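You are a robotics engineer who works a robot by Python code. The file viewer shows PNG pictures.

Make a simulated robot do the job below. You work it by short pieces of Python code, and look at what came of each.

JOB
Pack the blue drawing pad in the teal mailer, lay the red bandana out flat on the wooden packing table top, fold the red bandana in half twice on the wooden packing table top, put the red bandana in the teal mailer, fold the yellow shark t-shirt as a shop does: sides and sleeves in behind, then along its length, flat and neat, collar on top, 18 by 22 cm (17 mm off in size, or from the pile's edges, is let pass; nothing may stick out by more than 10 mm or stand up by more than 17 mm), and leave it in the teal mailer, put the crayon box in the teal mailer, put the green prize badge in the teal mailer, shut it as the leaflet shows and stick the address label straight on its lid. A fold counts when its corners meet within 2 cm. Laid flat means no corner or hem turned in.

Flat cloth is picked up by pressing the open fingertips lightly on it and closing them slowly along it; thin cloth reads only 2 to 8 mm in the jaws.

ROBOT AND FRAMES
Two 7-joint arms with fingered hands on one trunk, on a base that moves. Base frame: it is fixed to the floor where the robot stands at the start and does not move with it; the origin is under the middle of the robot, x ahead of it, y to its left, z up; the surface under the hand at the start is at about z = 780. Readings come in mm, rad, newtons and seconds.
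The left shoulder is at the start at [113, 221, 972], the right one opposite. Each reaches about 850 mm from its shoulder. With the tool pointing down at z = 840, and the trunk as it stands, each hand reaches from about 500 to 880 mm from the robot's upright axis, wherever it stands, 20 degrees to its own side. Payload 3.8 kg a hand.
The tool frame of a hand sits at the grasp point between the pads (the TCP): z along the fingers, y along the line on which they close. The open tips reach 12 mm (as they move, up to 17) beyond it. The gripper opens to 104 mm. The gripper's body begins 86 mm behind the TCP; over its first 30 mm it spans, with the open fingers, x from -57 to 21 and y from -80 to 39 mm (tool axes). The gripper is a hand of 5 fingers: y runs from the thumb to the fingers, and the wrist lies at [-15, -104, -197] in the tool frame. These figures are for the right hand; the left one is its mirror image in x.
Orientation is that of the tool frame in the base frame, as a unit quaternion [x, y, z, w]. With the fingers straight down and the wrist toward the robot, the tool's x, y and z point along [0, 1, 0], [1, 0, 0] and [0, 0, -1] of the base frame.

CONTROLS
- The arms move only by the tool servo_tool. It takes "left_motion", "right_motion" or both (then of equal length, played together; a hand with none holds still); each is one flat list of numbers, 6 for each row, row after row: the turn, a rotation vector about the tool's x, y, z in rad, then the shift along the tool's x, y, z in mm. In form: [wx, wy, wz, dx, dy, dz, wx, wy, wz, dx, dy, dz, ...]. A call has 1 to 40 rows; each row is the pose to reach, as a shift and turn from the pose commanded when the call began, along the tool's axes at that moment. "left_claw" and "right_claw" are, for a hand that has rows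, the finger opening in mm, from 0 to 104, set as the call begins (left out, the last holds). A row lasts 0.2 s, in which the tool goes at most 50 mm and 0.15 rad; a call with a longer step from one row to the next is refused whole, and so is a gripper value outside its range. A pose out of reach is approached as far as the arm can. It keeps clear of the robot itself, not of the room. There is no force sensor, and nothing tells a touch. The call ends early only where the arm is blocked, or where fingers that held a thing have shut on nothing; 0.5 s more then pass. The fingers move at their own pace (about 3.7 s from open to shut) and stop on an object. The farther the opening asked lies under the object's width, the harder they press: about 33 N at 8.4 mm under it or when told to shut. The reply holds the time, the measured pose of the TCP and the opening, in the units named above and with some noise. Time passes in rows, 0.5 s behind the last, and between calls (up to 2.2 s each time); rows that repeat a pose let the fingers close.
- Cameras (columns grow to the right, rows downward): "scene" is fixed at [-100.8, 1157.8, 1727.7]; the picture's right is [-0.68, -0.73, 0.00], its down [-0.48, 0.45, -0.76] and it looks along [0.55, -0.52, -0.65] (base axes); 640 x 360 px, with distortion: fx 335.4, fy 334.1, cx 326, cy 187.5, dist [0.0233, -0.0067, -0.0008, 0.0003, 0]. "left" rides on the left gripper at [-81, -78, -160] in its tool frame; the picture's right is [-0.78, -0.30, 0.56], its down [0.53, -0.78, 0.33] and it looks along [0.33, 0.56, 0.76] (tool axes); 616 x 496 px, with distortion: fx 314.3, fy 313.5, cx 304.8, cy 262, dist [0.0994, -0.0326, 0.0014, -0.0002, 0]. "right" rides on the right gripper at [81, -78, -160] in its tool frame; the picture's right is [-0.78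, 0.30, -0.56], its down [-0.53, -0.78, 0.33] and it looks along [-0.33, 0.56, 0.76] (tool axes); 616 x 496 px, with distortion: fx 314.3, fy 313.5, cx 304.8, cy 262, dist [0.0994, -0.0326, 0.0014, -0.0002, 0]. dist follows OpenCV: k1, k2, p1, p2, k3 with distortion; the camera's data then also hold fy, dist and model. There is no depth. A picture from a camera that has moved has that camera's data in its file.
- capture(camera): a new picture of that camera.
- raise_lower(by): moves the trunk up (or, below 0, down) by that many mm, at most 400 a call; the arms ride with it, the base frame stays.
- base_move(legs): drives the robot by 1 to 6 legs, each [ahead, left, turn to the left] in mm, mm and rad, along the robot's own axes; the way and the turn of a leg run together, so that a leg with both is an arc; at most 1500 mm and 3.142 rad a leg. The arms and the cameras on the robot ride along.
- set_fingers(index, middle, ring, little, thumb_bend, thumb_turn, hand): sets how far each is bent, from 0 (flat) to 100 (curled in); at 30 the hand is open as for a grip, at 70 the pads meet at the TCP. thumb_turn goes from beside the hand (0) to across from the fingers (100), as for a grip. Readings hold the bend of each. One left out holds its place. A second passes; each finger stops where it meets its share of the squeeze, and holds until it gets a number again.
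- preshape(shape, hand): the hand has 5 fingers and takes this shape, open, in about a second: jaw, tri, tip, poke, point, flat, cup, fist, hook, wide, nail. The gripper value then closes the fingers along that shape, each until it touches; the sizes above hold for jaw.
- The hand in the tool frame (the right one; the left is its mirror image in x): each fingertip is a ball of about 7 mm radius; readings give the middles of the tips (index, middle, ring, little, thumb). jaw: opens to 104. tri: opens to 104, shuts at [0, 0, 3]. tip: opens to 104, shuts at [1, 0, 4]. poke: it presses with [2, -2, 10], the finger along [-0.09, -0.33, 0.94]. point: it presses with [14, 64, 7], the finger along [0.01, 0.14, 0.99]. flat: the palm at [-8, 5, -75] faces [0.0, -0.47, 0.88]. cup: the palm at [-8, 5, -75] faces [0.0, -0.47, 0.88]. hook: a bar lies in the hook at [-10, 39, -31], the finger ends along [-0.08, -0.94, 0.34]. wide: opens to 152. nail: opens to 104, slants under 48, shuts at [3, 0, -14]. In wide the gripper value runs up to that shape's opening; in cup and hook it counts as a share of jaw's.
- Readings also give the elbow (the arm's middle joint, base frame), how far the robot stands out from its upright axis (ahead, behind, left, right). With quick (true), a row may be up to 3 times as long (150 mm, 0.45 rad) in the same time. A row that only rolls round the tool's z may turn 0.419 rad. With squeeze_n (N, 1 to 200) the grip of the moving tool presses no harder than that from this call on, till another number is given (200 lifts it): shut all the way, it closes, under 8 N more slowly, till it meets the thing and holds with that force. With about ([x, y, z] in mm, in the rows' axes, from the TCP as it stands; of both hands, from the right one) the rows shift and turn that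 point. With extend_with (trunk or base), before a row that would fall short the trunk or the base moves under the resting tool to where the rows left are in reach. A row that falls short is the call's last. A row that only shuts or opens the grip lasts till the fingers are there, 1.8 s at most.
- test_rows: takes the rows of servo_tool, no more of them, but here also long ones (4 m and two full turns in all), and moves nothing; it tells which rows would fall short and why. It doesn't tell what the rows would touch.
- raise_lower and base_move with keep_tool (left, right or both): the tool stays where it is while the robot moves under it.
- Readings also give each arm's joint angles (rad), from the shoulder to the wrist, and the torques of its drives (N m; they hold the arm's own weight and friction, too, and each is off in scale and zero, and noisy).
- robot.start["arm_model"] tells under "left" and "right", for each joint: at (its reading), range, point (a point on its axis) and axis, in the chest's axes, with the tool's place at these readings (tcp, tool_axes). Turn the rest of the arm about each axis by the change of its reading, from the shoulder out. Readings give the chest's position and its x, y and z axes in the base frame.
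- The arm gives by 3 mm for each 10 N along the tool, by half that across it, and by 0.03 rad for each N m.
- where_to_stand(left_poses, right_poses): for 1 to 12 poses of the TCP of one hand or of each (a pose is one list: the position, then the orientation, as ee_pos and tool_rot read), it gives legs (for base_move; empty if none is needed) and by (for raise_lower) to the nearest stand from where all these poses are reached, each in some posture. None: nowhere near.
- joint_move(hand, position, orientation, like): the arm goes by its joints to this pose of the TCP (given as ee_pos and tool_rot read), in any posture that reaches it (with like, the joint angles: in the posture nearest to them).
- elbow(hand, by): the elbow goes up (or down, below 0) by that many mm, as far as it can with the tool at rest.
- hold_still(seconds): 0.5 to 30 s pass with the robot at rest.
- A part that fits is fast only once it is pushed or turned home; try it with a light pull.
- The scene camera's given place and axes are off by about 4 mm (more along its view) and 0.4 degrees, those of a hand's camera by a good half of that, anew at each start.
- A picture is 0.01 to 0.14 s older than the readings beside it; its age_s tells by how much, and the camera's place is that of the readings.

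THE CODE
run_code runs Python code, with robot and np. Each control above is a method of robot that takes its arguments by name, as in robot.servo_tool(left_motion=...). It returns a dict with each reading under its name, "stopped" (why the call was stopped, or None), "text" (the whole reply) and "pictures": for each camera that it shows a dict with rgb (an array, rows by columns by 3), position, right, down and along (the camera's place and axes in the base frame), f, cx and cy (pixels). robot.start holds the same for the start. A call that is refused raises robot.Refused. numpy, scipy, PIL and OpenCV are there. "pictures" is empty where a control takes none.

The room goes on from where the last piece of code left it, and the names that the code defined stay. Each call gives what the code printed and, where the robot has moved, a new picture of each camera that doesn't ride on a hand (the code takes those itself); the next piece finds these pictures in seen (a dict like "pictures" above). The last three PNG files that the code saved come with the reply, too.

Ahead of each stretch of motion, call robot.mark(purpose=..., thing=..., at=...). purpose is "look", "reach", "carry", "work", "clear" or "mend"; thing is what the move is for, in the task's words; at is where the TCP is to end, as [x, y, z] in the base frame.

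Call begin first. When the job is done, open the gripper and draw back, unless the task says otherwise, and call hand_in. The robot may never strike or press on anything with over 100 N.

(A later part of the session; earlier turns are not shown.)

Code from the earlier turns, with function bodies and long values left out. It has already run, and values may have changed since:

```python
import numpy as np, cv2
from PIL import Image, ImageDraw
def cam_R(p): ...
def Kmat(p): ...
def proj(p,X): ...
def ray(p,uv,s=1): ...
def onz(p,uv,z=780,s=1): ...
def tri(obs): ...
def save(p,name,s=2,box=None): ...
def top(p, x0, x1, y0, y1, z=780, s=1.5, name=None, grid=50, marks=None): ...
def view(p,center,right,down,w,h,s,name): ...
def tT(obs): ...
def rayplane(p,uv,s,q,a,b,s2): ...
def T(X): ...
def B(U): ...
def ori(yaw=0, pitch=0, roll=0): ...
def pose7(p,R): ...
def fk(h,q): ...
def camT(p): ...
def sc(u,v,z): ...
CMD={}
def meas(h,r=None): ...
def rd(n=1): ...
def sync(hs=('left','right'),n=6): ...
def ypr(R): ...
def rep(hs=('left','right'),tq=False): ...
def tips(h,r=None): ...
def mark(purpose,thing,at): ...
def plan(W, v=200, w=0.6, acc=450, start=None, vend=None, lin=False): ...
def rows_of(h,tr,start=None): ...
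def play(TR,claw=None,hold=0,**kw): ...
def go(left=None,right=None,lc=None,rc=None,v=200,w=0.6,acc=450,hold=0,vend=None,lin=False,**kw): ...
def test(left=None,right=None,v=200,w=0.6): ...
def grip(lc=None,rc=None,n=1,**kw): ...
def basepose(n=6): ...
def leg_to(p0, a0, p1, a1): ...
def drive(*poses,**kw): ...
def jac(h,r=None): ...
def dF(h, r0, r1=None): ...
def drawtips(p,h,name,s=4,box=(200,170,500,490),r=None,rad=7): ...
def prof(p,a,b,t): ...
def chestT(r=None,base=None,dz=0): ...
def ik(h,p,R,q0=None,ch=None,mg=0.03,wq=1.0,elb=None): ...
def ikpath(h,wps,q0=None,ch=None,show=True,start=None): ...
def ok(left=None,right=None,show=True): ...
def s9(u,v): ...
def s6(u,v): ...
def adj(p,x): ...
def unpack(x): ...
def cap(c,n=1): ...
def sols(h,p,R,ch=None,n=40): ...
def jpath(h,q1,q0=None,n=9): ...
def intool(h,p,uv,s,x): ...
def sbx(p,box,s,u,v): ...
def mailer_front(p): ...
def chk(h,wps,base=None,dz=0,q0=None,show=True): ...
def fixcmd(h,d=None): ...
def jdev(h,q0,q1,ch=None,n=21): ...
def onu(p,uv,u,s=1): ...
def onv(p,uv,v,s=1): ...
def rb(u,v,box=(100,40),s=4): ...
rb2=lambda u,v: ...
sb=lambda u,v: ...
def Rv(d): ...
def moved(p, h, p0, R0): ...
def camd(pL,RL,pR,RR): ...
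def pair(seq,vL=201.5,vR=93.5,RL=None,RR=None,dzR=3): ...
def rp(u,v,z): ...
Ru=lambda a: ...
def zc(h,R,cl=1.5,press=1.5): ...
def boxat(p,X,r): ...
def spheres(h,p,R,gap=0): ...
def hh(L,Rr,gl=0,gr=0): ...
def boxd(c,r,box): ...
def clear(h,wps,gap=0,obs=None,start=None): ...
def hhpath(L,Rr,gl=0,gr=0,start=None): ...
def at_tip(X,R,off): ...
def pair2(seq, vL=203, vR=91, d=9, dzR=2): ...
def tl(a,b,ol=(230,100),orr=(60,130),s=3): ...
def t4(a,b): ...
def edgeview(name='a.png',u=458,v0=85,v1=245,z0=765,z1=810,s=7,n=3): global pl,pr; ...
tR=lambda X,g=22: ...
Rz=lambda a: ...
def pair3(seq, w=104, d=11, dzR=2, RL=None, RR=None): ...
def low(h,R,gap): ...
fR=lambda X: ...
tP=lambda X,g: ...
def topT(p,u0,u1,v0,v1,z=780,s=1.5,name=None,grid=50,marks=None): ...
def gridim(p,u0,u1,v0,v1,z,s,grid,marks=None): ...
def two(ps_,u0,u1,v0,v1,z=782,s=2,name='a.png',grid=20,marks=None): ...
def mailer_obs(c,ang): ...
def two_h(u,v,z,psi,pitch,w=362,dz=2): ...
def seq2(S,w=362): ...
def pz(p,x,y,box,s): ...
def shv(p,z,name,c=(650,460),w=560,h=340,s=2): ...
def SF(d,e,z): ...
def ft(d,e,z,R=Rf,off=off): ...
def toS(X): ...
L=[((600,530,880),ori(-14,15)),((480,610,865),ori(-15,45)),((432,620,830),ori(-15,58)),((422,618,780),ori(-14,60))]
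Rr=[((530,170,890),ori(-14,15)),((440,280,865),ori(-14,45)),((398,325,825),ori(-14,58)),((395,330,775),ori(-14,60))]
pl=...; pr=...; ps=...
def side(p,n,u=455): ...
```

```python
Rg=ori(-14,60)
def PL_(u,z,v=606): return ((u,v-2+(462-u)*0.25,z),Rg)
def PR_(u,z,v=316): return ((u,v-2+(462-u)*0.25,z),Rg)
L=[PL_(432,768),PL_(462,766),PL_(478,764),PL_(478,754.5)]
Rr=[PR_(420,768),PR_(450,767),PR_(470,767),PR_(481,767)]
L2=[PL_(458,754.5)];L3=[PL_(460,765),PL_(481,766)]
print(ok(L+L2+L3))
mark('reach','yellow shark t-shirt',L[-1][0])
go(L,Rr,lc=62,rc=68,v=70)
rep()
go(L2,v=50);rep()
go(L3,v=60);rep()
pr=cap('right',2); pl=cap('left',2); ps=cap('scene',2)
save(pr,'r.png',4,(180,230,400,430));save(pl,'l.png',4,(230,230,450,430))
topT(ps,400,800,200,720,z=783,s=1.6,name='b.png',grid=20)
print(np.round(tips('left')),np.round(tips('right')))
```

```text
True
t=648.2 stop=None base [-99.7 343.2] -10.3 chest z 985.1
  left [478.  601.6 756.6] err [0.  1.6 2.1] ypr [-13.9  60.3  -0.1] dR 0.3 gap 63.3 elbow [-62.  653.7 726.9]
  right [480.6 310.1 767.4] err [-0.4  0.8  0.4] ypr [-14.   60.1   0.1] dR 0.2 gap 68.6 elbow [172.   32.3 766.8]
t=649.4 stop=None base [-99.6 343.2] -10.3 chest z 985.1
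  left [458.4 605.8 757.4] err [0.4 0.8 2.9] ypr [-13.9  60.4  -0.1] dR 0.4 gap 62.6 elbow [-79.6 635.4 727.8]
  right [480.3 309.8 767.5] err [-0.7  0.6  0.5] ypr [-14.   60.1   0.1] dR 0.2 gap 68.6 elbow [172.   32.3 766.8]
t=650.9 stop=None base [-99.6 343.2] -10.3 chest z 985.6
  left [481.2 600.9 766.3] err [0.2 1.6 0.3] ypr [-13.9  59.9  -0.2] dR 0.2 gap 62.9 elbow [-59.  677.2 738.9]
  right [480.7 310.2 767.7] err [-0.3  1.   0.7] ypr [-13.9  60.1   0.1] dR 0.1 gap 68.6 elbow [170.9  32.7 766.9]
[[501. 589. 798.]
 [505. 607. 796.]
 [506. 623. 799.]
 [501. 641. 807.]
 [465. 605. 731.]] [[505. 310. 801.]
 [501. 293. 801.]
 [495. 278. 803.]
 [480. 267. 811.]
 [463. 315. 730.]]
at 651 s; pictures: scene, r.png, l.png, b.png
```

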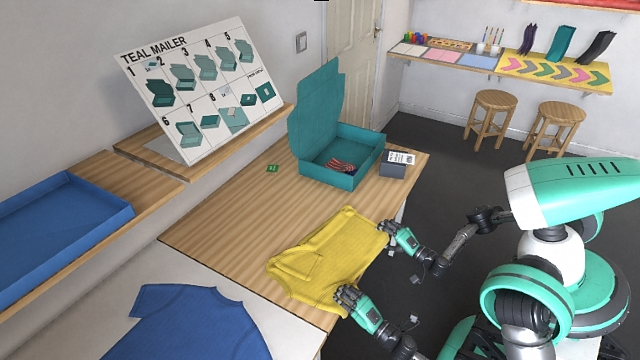

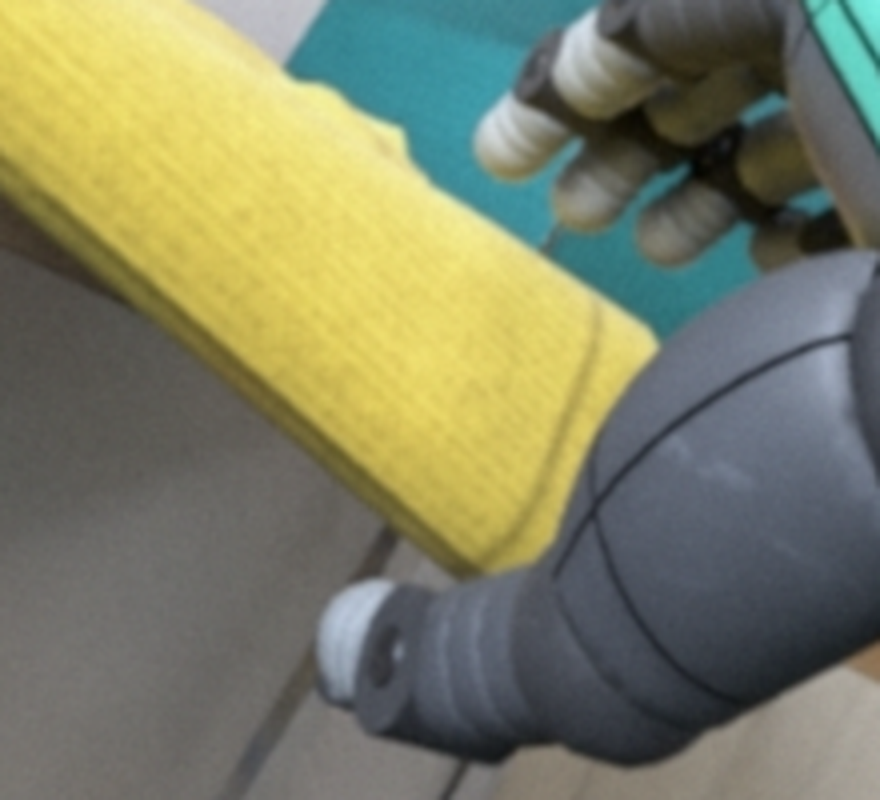

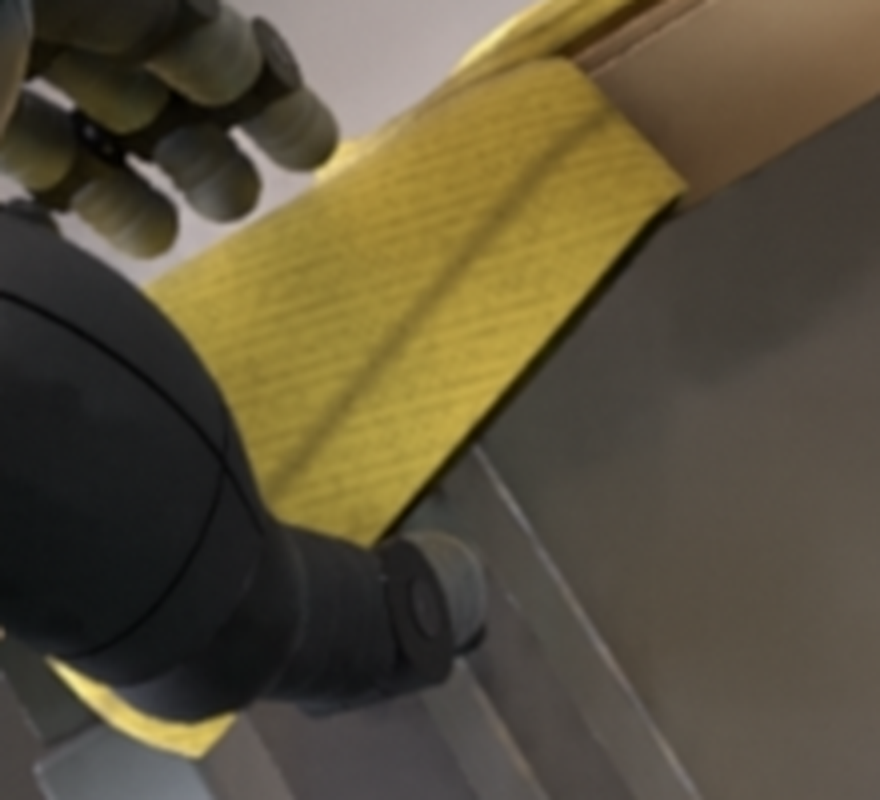

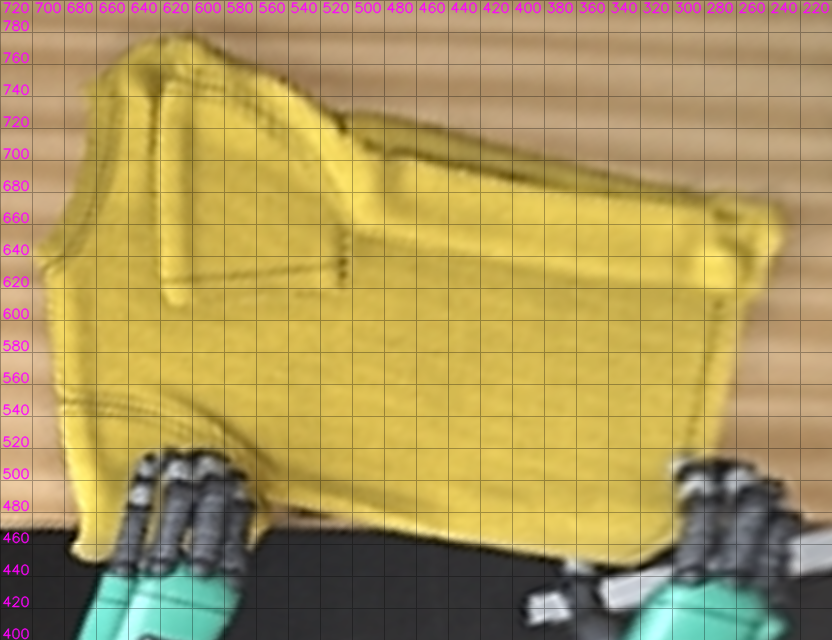

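```python
ps=cap('scene',4)
save(ps,'s.png',10,(320,285,380,335));save(ps,'s2.png',10,(355,225,415,275))
for nm,p,box,pts in (('L',pl,(230,230),[(685,188),(530,365),(380,540),(205,755)]),('R',pr,(180,230),[(0,170),(300,430),(470,570)])):
    for u in (450,460,468):
        print(nm,u,[np.round(onu(p,(box[0]+x/4,box[1]+y/4),u,1)).tolist() for x,y in pts])
c=camT(ps)
for u in (450,460,468):
    X=[onu(pl,(230+x/4,230+y/4),u,1) for x,y in [(685,188),(205,755)]]
    print(u,[np.round((np.array(proj(c,np.array([x]))).ravel()-[320,285]+.5)*10).tolist() for x in X])
    X=[onu(pr,(180+x/4,230+y/4),u,1) for x,y in [(0,170),(300,430),(470,570)]]
    print(u,[np.round((np.array(proj(c,np.array([x]))).ravel()-[355,225]+.5)*10).tolist() for x in X])
```

```text
L 450 [[450.0, 548.0, 762.0], [450.0, 576.0, 753.0], [450.0, 604.0, 745.0], [450.0, 638.0, 734.0]]
L 460 [[460.0, 547.0, 761.0], [460.0, 577.0, 752.0], [460.0, 606.0, 743.0], [460.0, 642.0, 731.0]]
L 468 [[468.0, 546.0, 760.0], [468.0, 577.0, 751.0], [468.0, 608.0, 741.0], [468.0, 646.0, 729.0]]
R 450 [[450.0, 395.0, 761.0], [450.0, 352.0, 751.0], [450.0, 319.0, 745.0]]
R 460 [[460.0, 392.0, 760.0], [460.0, 345.0, 749.0], [460.0, 310.0, 742.0]]
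R 468 [[468.0, 389.0, 759.0], [468.0, 340.0, 748.0], [468.0, 302.0, 740.0]]
450 [[426.0, 54.0], [299.0, 327.0]]
450 [[256.0, 322.0], [298.0, 255.0], [329.0, 206.0]]
460 [[399.0, 39.0], [264.0, 328.0]]
460 [[233.0, 307.0], [279.0, 236.0], [312.0, 183.0]]
468 [[378.0, 28.0], [236.0, 328.0]]
468 [[214.0, 295.0], [264.0, 221.0], [299.0, 166.0]]
at 651 s; pictures: s.png, s2.png
```

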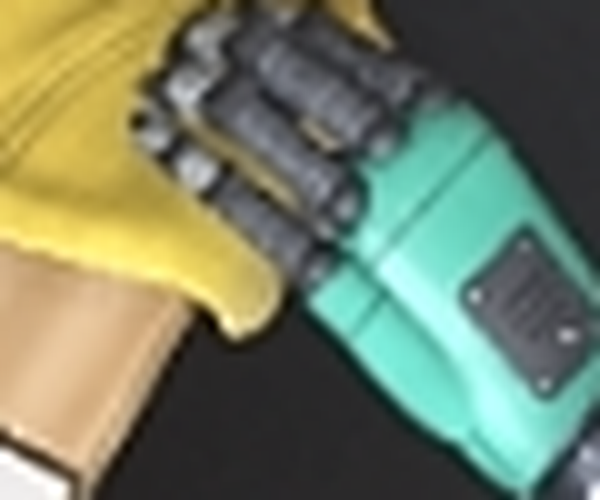

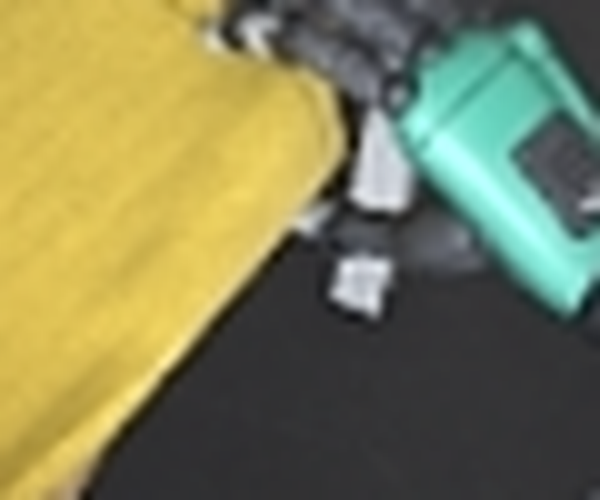

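```python
def th(u,z,v,g,R=Rg,u0=462):
    X=np.array([u,v+(u0-u)*0.1,z]);return (X-R@np.array([0,-(8+g/2),2.7]),R)
L=[th(468,727,606,72),th(478,727,606,72),th(477,731,606,72),th(466,735,606,72),th(455,745,606,72),th(446,760,606,72),th(444,770,606,72)]
Rr=[th(467,730,322,68),th(473,730,322,68),th(473,735,322,68),th(467,742,322,68),th(459,751,322,68),th(453,763,322,68),th(451,773,322,68)]
print(ok(L,Rr))
mark('work','yellow shark t-shirt',L[-1][0])
go(L,Rr,lc=72,v=45)
rep()
pr=cap('right',1); pl=cap('left',1); ps=cap('scene',2)
save(pr,'r.png',4,(180,230,400,430));save(pl,'l.png',4,(230,230,450,430))
save(ps,'s.png',7,(310,215,420,335))
print(np.round(tips('left')[4]),np.round(tips('right')[4]))
```

```text
True
t=653.8 stop=None base [-99.6 343.2] -10.3 chest z 986.4
  left [463.  604.1 808.8] err [-0.1  1.1 -0.7] ypr [-14.   59.9  -0.3] dR 0.3 gap 73.1 elbow [-70.2 749.9 809.9]
  right [469.1 320.3 810.8] err [-0.   1.8  0.1] ypr [-14.  60.   0.] dR 0.1 gap 68.6 elbow [180.1  41.2 773.9]
[444. 608. 770.] [451. 325. 773.]
at 654 s; pictures: scene, r.png, l.png, s.png
```

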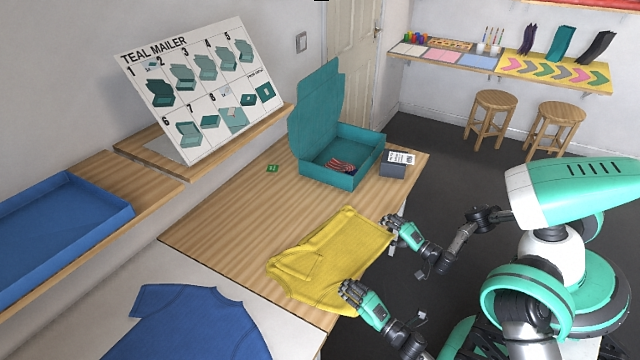

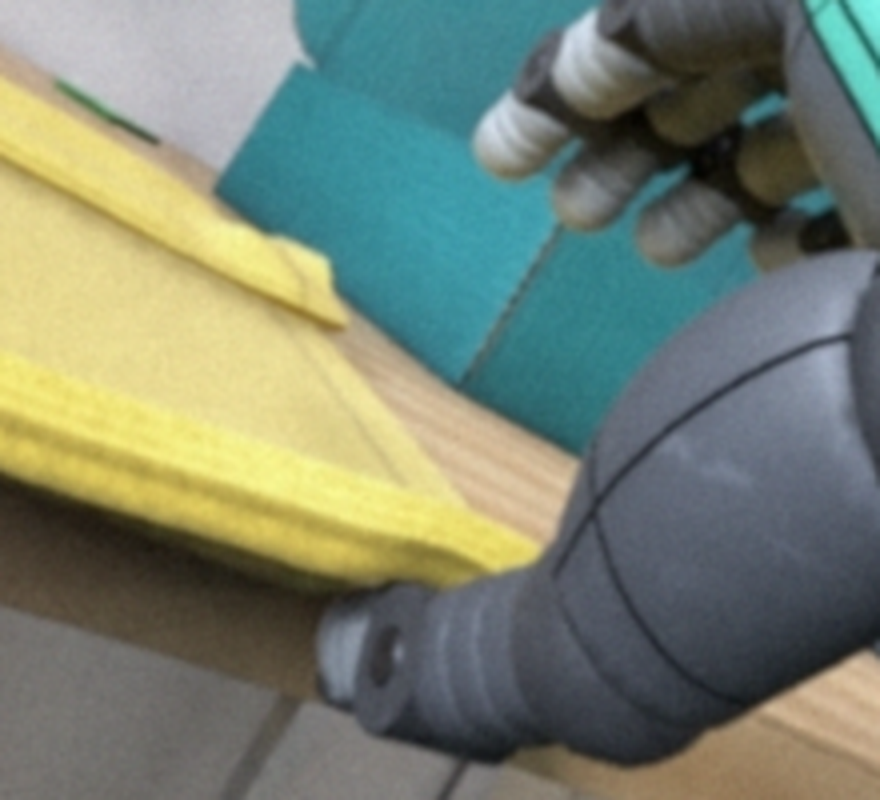

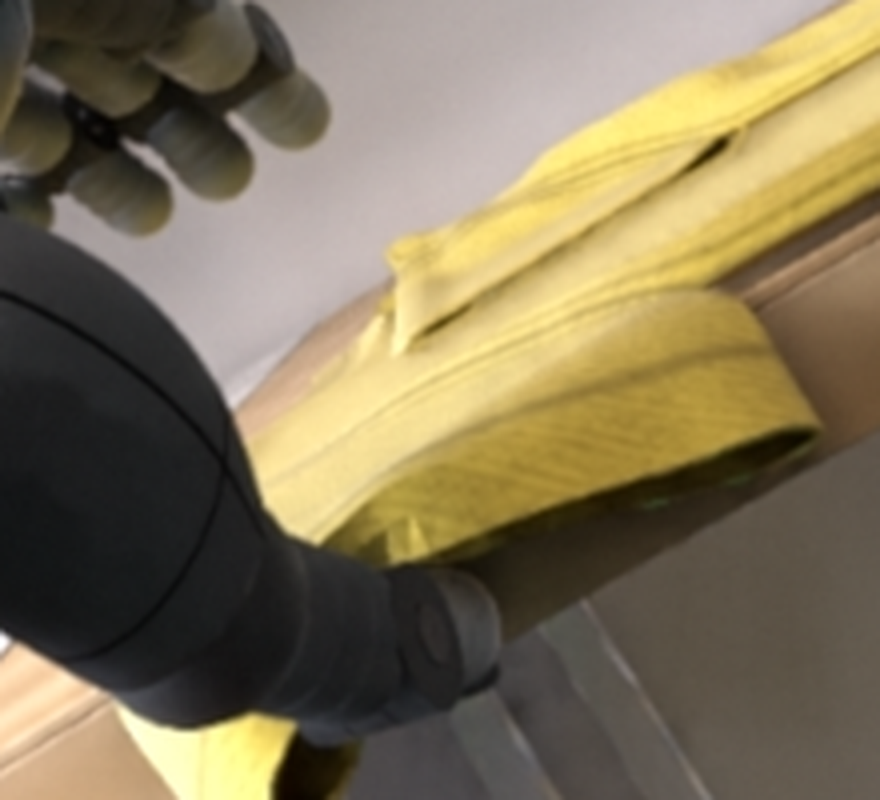

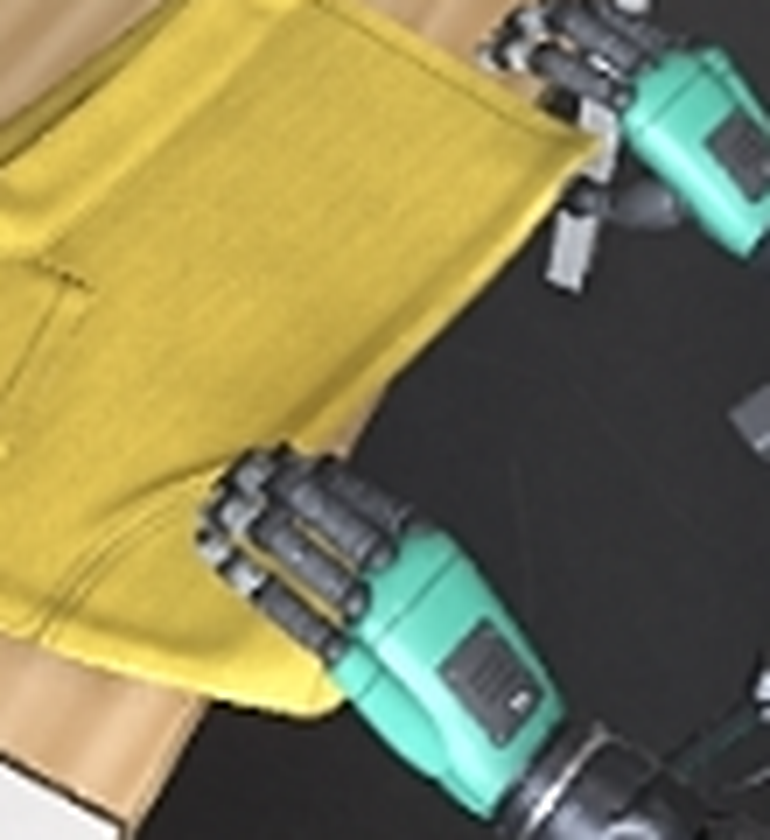

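```python
n=14
def closing(a,b,v,g0,n=14,R=Rg):
    out=[]
    for i in range(1,n+1):
        s=min(1,i/5);g=max(0,g0*(1-i/(n-1)))
        out.append(th(a[0]+(b[0]-a[0])*s,a[1]+(b[1]-a[1])*s,v,g,R))
    return out
TL=closing((444,770),(436,777),606,72);TR_=closing((451,773),(450,779),322,68)
TL=[(np.array(p),R) for p,R in TL]
x=plan({'left':[TL[-1]]});print(type(x['left'][0]),len(x['left'][0]))
play({'left':TL,'right':TR_},claw={'left':0,'right':0},hold=2,squeeze_n=20)
rep()
pr=cap('right',1); pl=cap('left',1); ps=cap('scene',2)
save(pr,'r.png',4,(180,230,400,430));save(pl,'l.png',4,(230,230,450,430))
topT(ps,400,800,200,720,z=785,s=2,name='b.png',grid=20)
print(np.round(tips('left')),np.round(tips('right')))
```

```text
<class 'tuple'> 2
t=657.2 stop=None base [-99.6 343.2] -10.3 chest z 986.3
  left [437.3 609.6 785. ] err [-0.3  1.4 -0.3] ypr [-13.9  60.   -0.2] dR 0.2 gap 0.0 elbow [-101.4  652.7  749. ]
  right [451.7 324.6 787.3] err [0.1 1.8 0. ] ypr [-14.  60.  -0.] dR 0.0 gap 0.0 elbow [168.7  41.8 763. ]
[[440. 601. 786.]
 [444. 621. 784.]
 [444. 636. 785.]
 [439. 654. 793.]
 [436. 609. 777.]] [[460. 328. 788.]
 [453. 312. 786.]
 [445. 297. 788.]
 [432. 285. 795.]
 [451. 325. 777.]]
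at 657 s; pictures: scene, r.png, l.png, b.png
```

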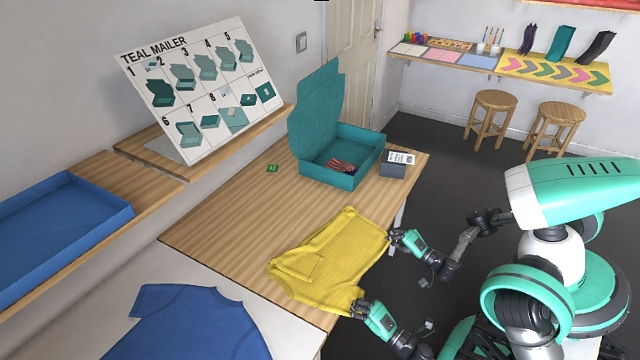

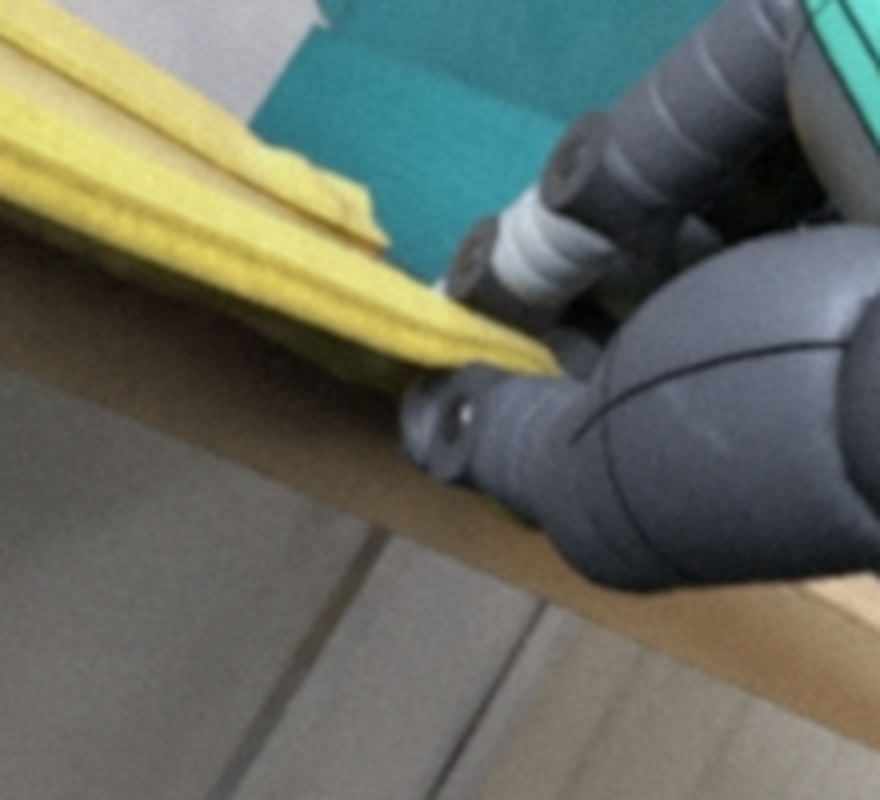

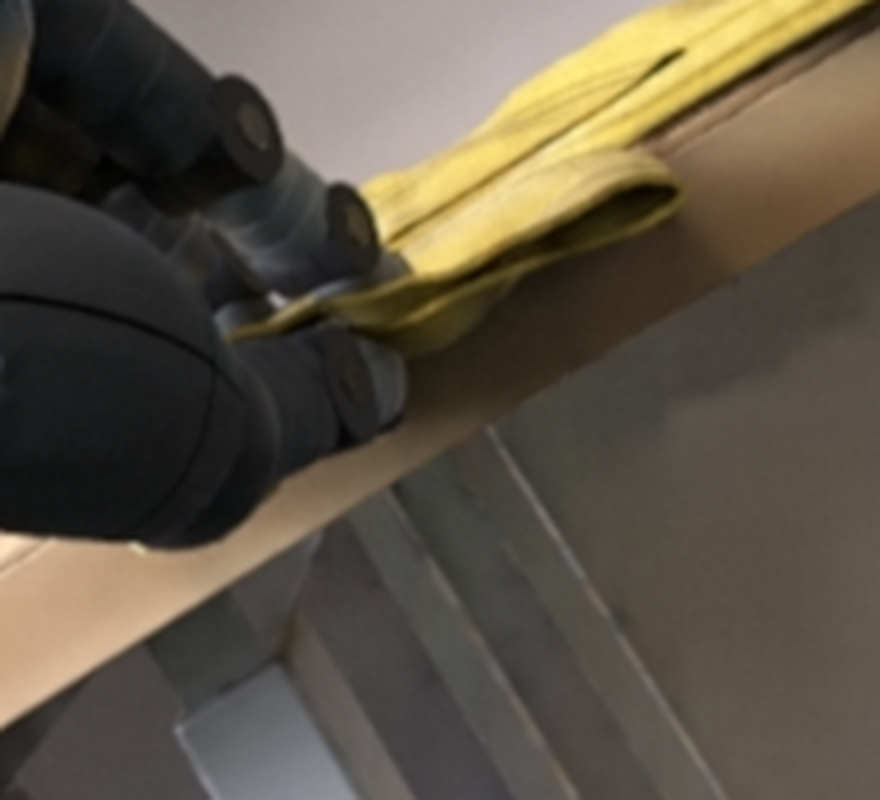

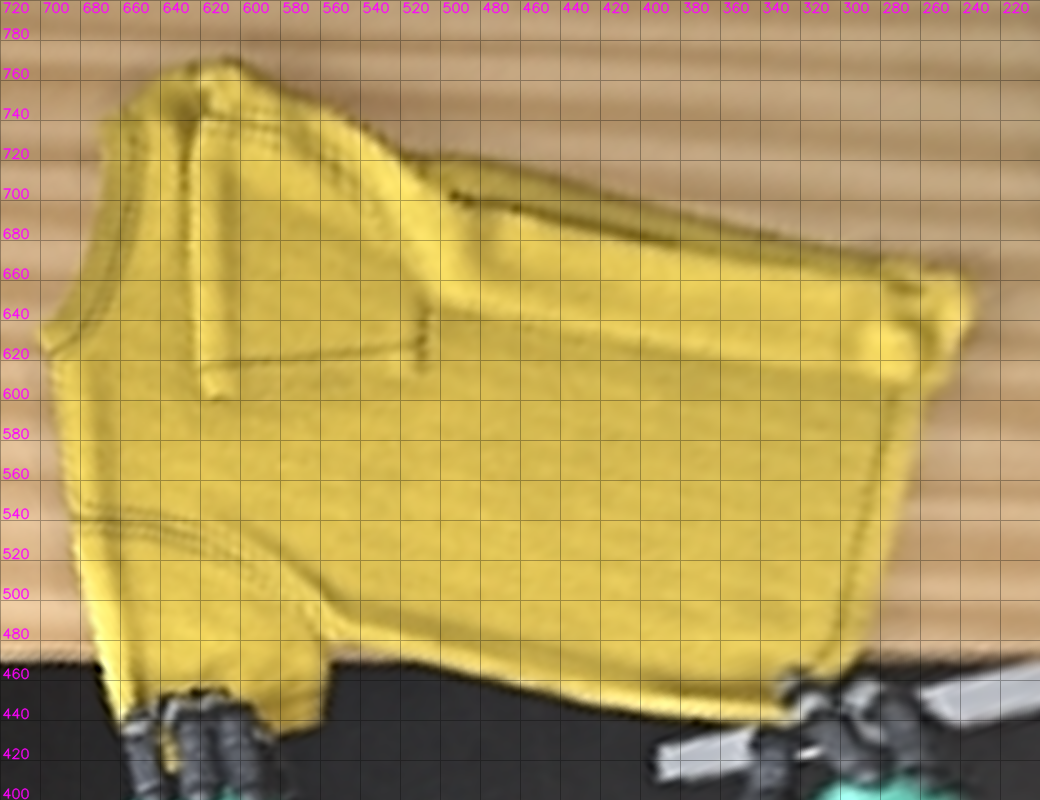

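```python
psi=-13.9;dd=Rz(psi)@[1.,0,0];ee=Rz(psi)@[0,1.,0]
def NP(n,e,z): return n*dd+e*ee+np.array([0,0,z])
pL=CMD['left'][0];pR=CMD['right'][0]
eL=pL@ee;eR=pR@ee;print(pL@dd,eL,pR@dd,eR)
for pe in (-12,-25,-35,-45):
    print(pe,chk('right',[(NP(390,eR,822),ori(psi,10)),(NP(430,eR,805),ori(psi,pe))],show=False)[1],chk('left',[(NP(400,eL,890),ori(psi,20)),(NP(507,eL,808),ori(psi,pe))],show=False)[1])
L=[(NP(296,eL,830),ori(psi,56)),(NP(338,eL,872),ori(psi,42)),(NP(398,eL,888),ori(psi,20)),(NP(455,eL,866),ori(psi,-2)),(NP(490,eL,830),ori(psi,-13))]
Rr=[(NP(366,eR,802),ori(psi,54)),(NP(378,eR,816),ori(psi,36)),(NP(396,eR,822),ori(psi,10)),(NP(414,eR,818),ori(psi,-16)),(NP(424,eR,812),ori(psi,-30))]
print(ok(L,Rr),hhpath(L,Rr))
```

```text
278.6913281952494 695.5145769416079 360.84244226035514 421.8352856938739
-12 0.0 0.0
-25 0.0 2.2
-35 0.0 33.3
-45 8.6 64.0
True (61.4, (0, 0))
at 657 s; pictures: scene
```

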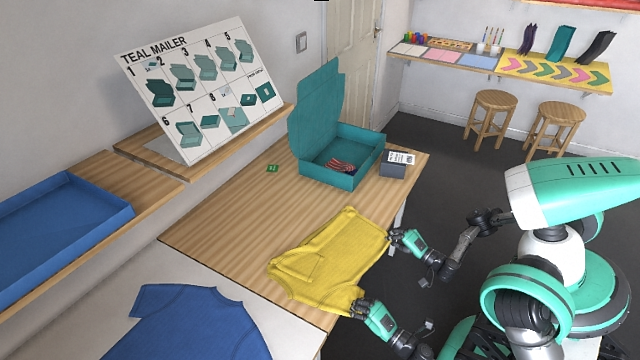

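```python
L[-1]=(NP(490,eL,832),ori(psi,-18));L[3]=(NP(455,eL,866),ori(psi,-4))
mark('work','yellow shark t-shirt',L[-1][0])
go(L,Rr,v=110,w=0.55)
rep()
pr=cap('right',1); pl=cap('left',1); ps=cap('scene',3)
save(pr,'r.png',1.4);save(pl,'l.png',1.4)
def npv(p,z,name='t.png',n0=490,e0=630,w=540,h=300,s=2):
    view(camT(p),NP(n0,e0,z),-ee,-dd,w,h,s,name);im=np.array(Image.open(name))
    for n in range(int((n0-h/2)//20+1)*20,int(n0+h/2),20):
        y=int((n0+h/2-n)*s);cv2.line(im,(0,y),(im.shape[1],y),(90,90,90),1);cv2.putText(im,str(n),(2,y-2),0,.4,(255,0,255))
    for e in range(int((e0-w/2)//50+1)*50,int(e0+w/2),50):
        x=int((e0+w/2-e)*s);cv2.line(im,(x,0),(x,im.shape[0]),(90,90,90),1);cv2.putText(im,str(e),(x+2,12),0,.4,(255,0,255))
    Image.fromarray(im).save(name);return im
_=npv(ps,788,'a.png')
```

```text
t=661.5 stop=None base [-99.7 343.2] -10.3 chest z 986.5
  left [642.4 559.5 831.7] err [-0.3  2.  -0.3] ypr [-13.8 -18.1   0.1] dR 0.2 gap 0.0 elbow [316.7 650.5 917.1]
  right [513.1 310.1 812.6] err [0.1 2.5 0.6] ypr [-13.8 -30.1   0.3] dR 0.3 gap 0.0 elbow [261.7 112.8 930. ]
at 663 s; pictures: scene, r.png, l.png, a.png
```

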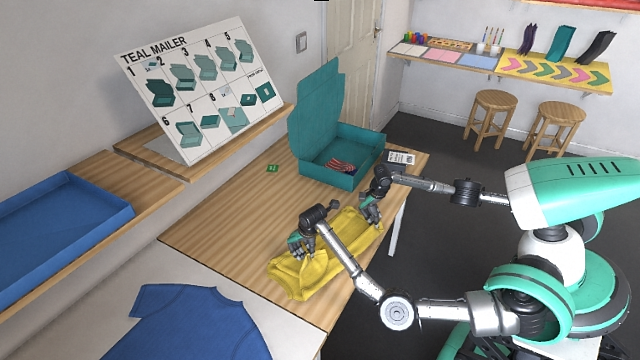

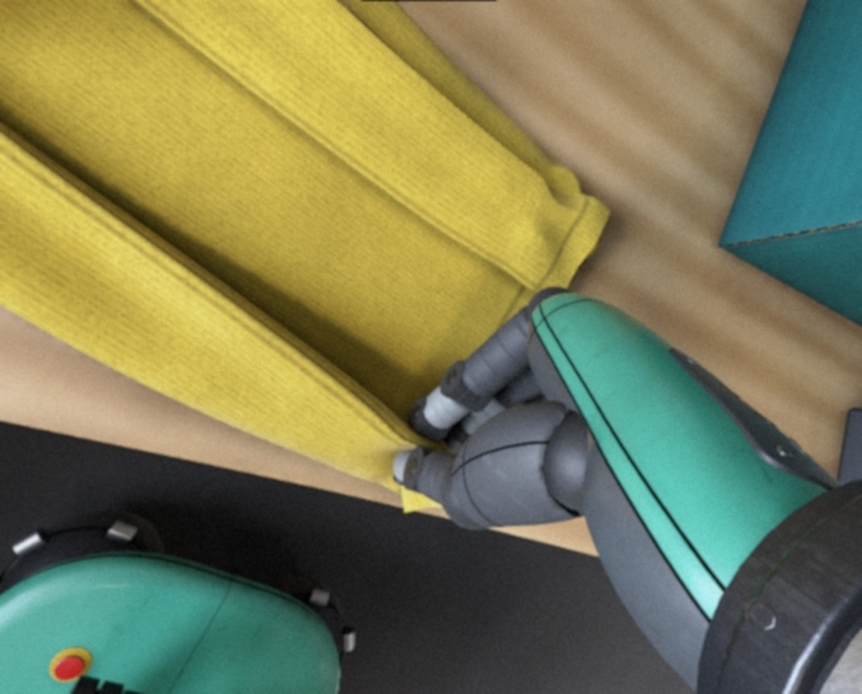

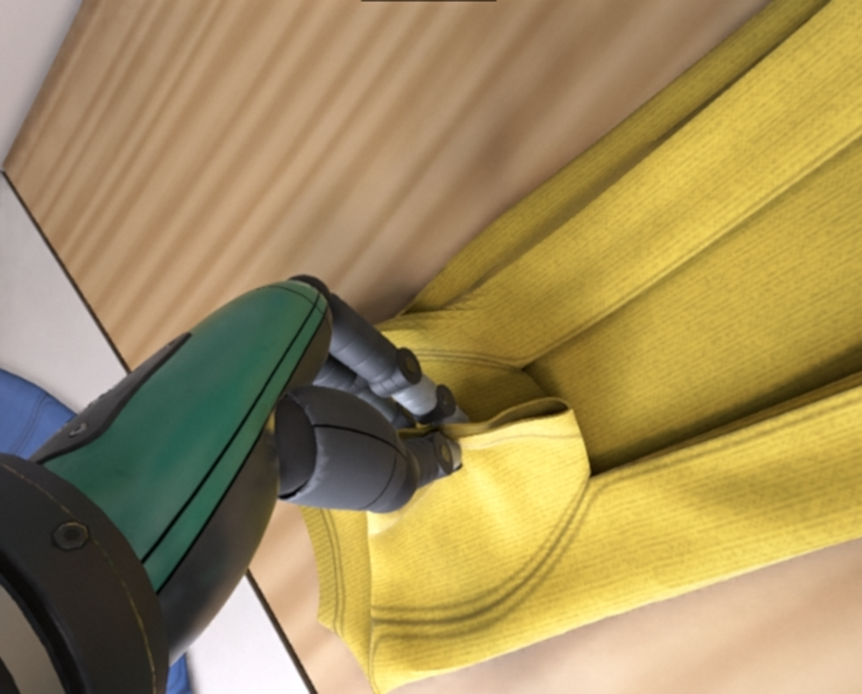

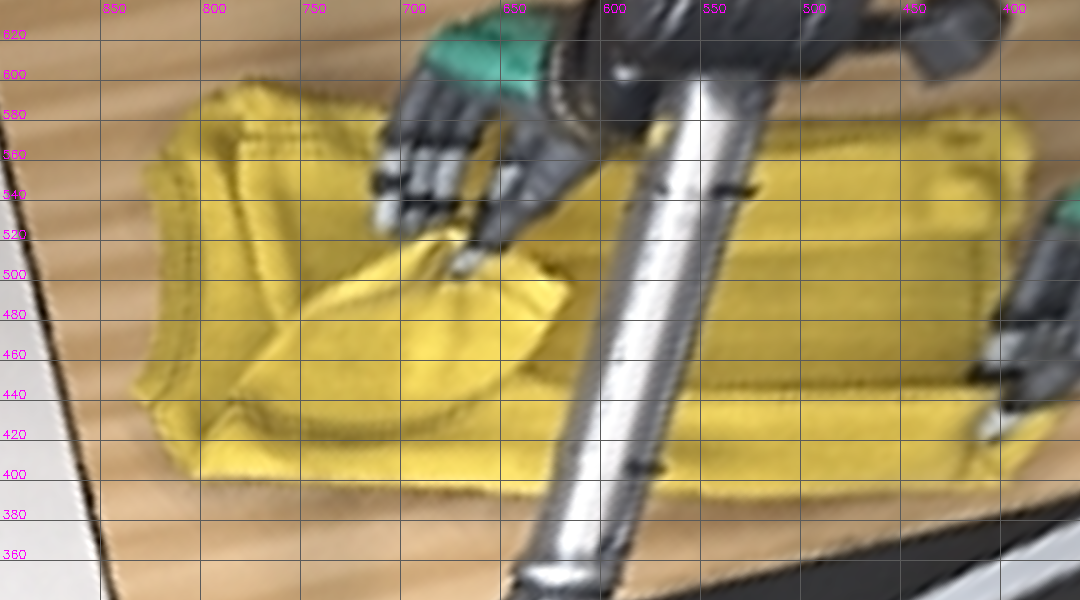

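```python
L=[(NP(507,eL,818),ori(psi,-21)),(NP(515,eL,807),ori(psi,-22))]
Rr=[(NP(432,eR,808),ori(psi,-34)),(NP(436,eR,802),ori(psi,-35))]
print(ok(L,Rr),low('left',L[-1][1],0),low('right',Rr[-1][1],0))
if ok(L,Rr,show=False):
    go(L,Rr,v=50)
    rep()
    pr=cap('right',1); pl=cap('left',2); ps=cap('scene',3)
    save(pl,'l.png',3,(180,220,480,496))
    a=npv(ps,788);b=npv(pl,790);c=npv(pr,790);m=b.copy();m[:,700:]=c[:,700:]
    Image.fromarray(np.vstack([a,m])).save('a.png');save(pr,'r.png',3,(150,120,460,400))
```

```text
True -13.830981572178533 -14.791643231613289
t=667.2 stop=None base [-99.6 343.2] -10.3 chest z 985.1
  left [667.1 553.1 807.5] err [0.1 1.6 0.5] ypr [-13.8 -21.9   0.2] dR 0.2 gap 0.0 elbow [333.6 611.6 937.7]
  right [525.1 306.4 801.8] err [ 0.5  1.6 -0.2] ypr [-13.8 -35.    0.1] dR 0.1 gap 0.0 elbow [263.5 129.  961. ]
at 669 s; pictures: scene, t.png, a.png, r.png
```

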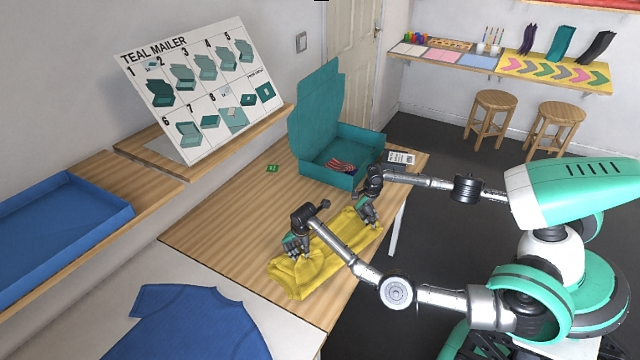

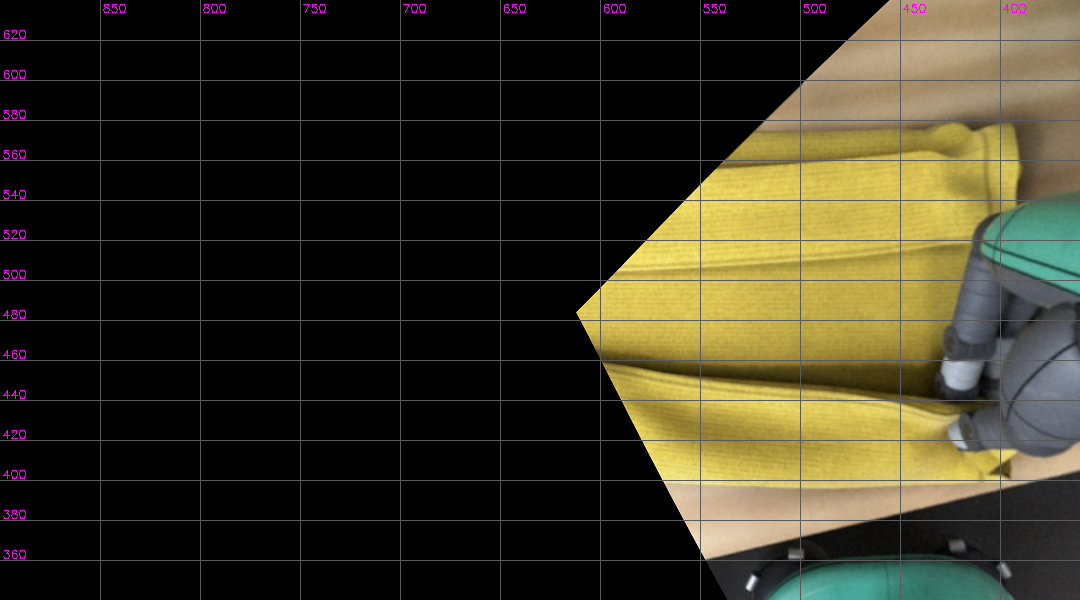

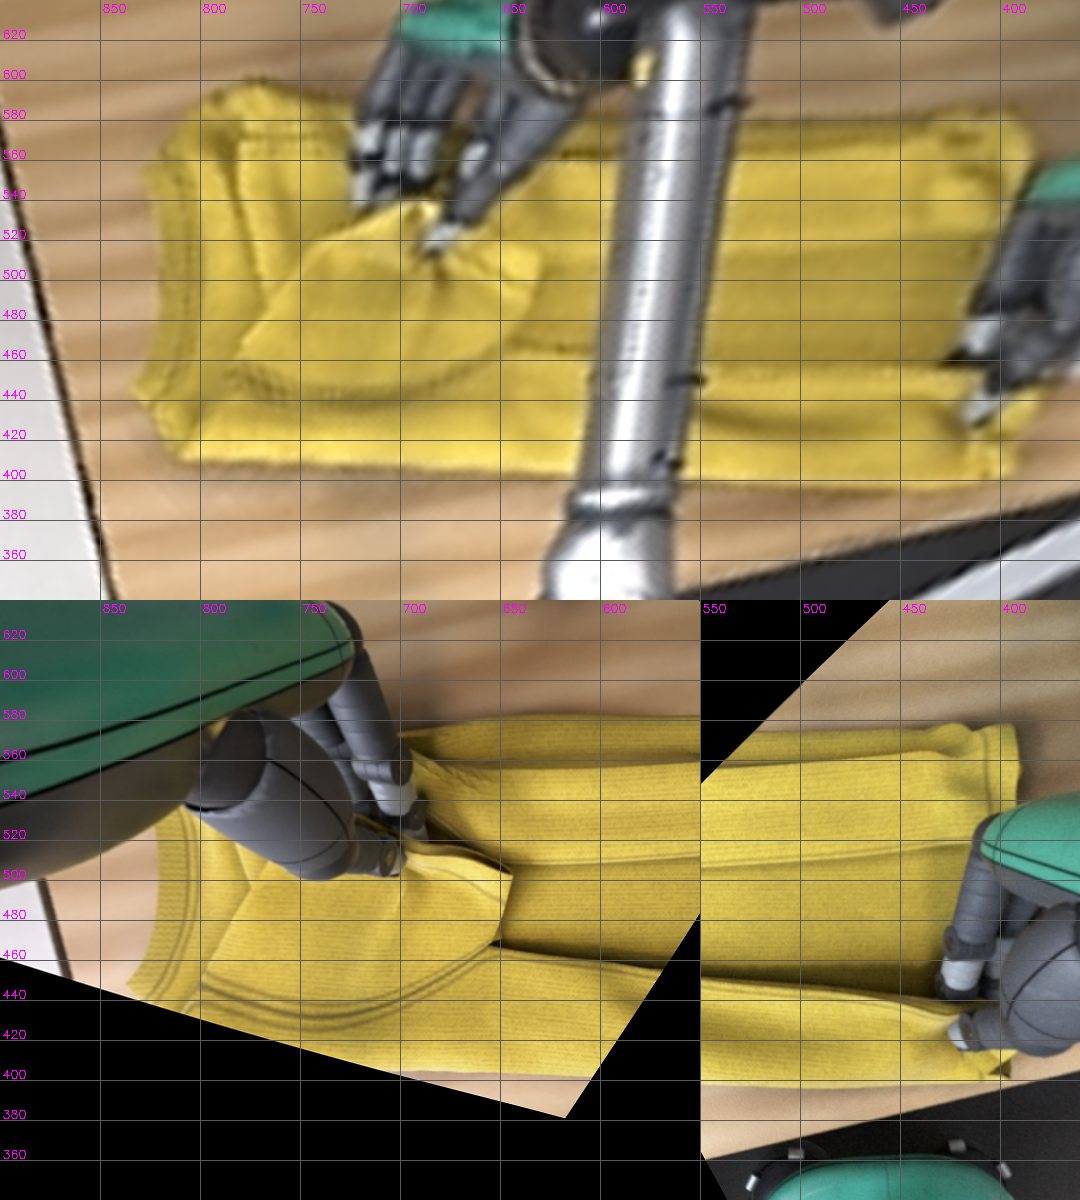

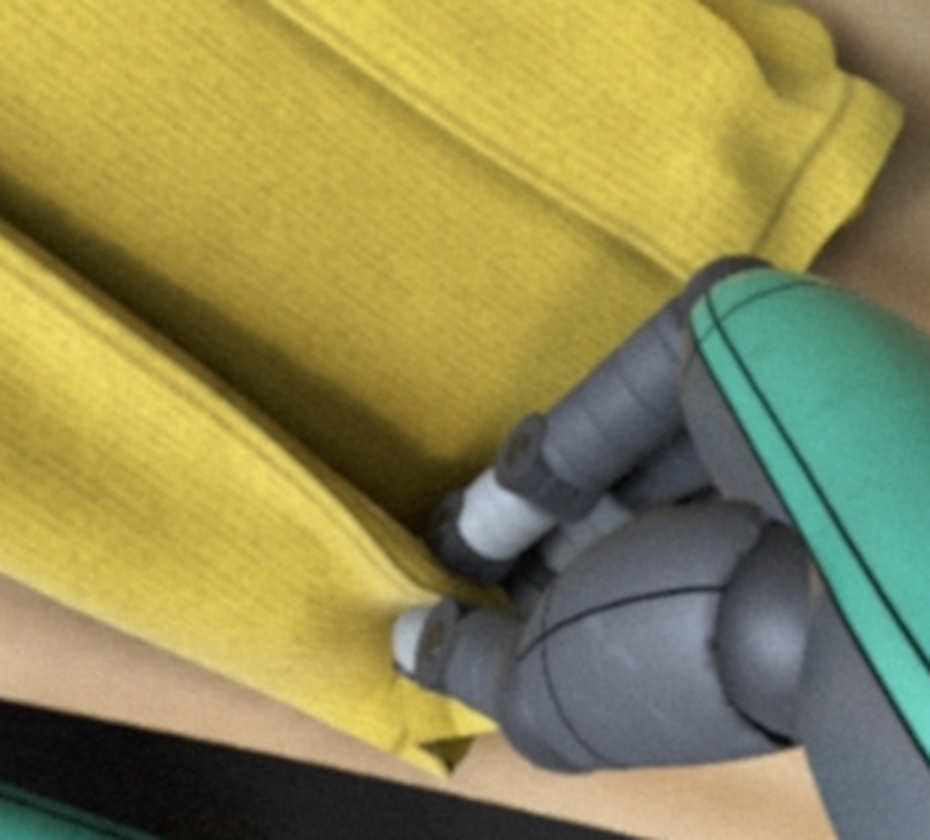

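```python
L=[(NP(524,eL,812),ori(psi,-16)),(NP(535,eL,824),ori(psi,-8)),(NP(535,eL,860),ori(psi,-4))]
Rr=[(NP(446,eR,807),ori(psi,-30)),(NP(459,eR,818),ori(psi,-18)),(NP(462,eR,858),ori(psi,-8))]
print(ok(L,Rr))
mark('clear','yellow shark t-shirt',L[-1][0])
grip(lc=18,rc=18,n=1)
go(L,Rr,lc=26,rc=26,v=70)
rep()
pr=cap('right',2); pl=cap('left',2); ps=cap('scene',3)
a=npv(ps,790);b=npv(pl,792);c=npv(pr,792);m=b.copy();m[:,700:]=c[:,700:]
Image.fromarray(np.vstack([a,m])).save('a.png');save(pr,'r.png',3,(150,160,460,440));save(pl,'l.png',3,(180,220,480,496))
```

```text
True
t=674.6 stop=None base [-99.6 343.2] -10.3 chest z 985.6
  left [686.6 548.5 860.1] err [0.2 1.9 0.1] ypr [-13.7  -4.1  -0.1] dR 0.2 gap 27.9 elbow [316.2 651.6 915.9]
  right [549.8 300.2 858.6] err [-0.   1.7  0.6] ypr [-13.8  -8.2  -0.1] dR 0.3 gap 25.5 elbow [262.5  63.2 990. ]
at 675 s; pictures: scene, a.png, r.png, l.png
```

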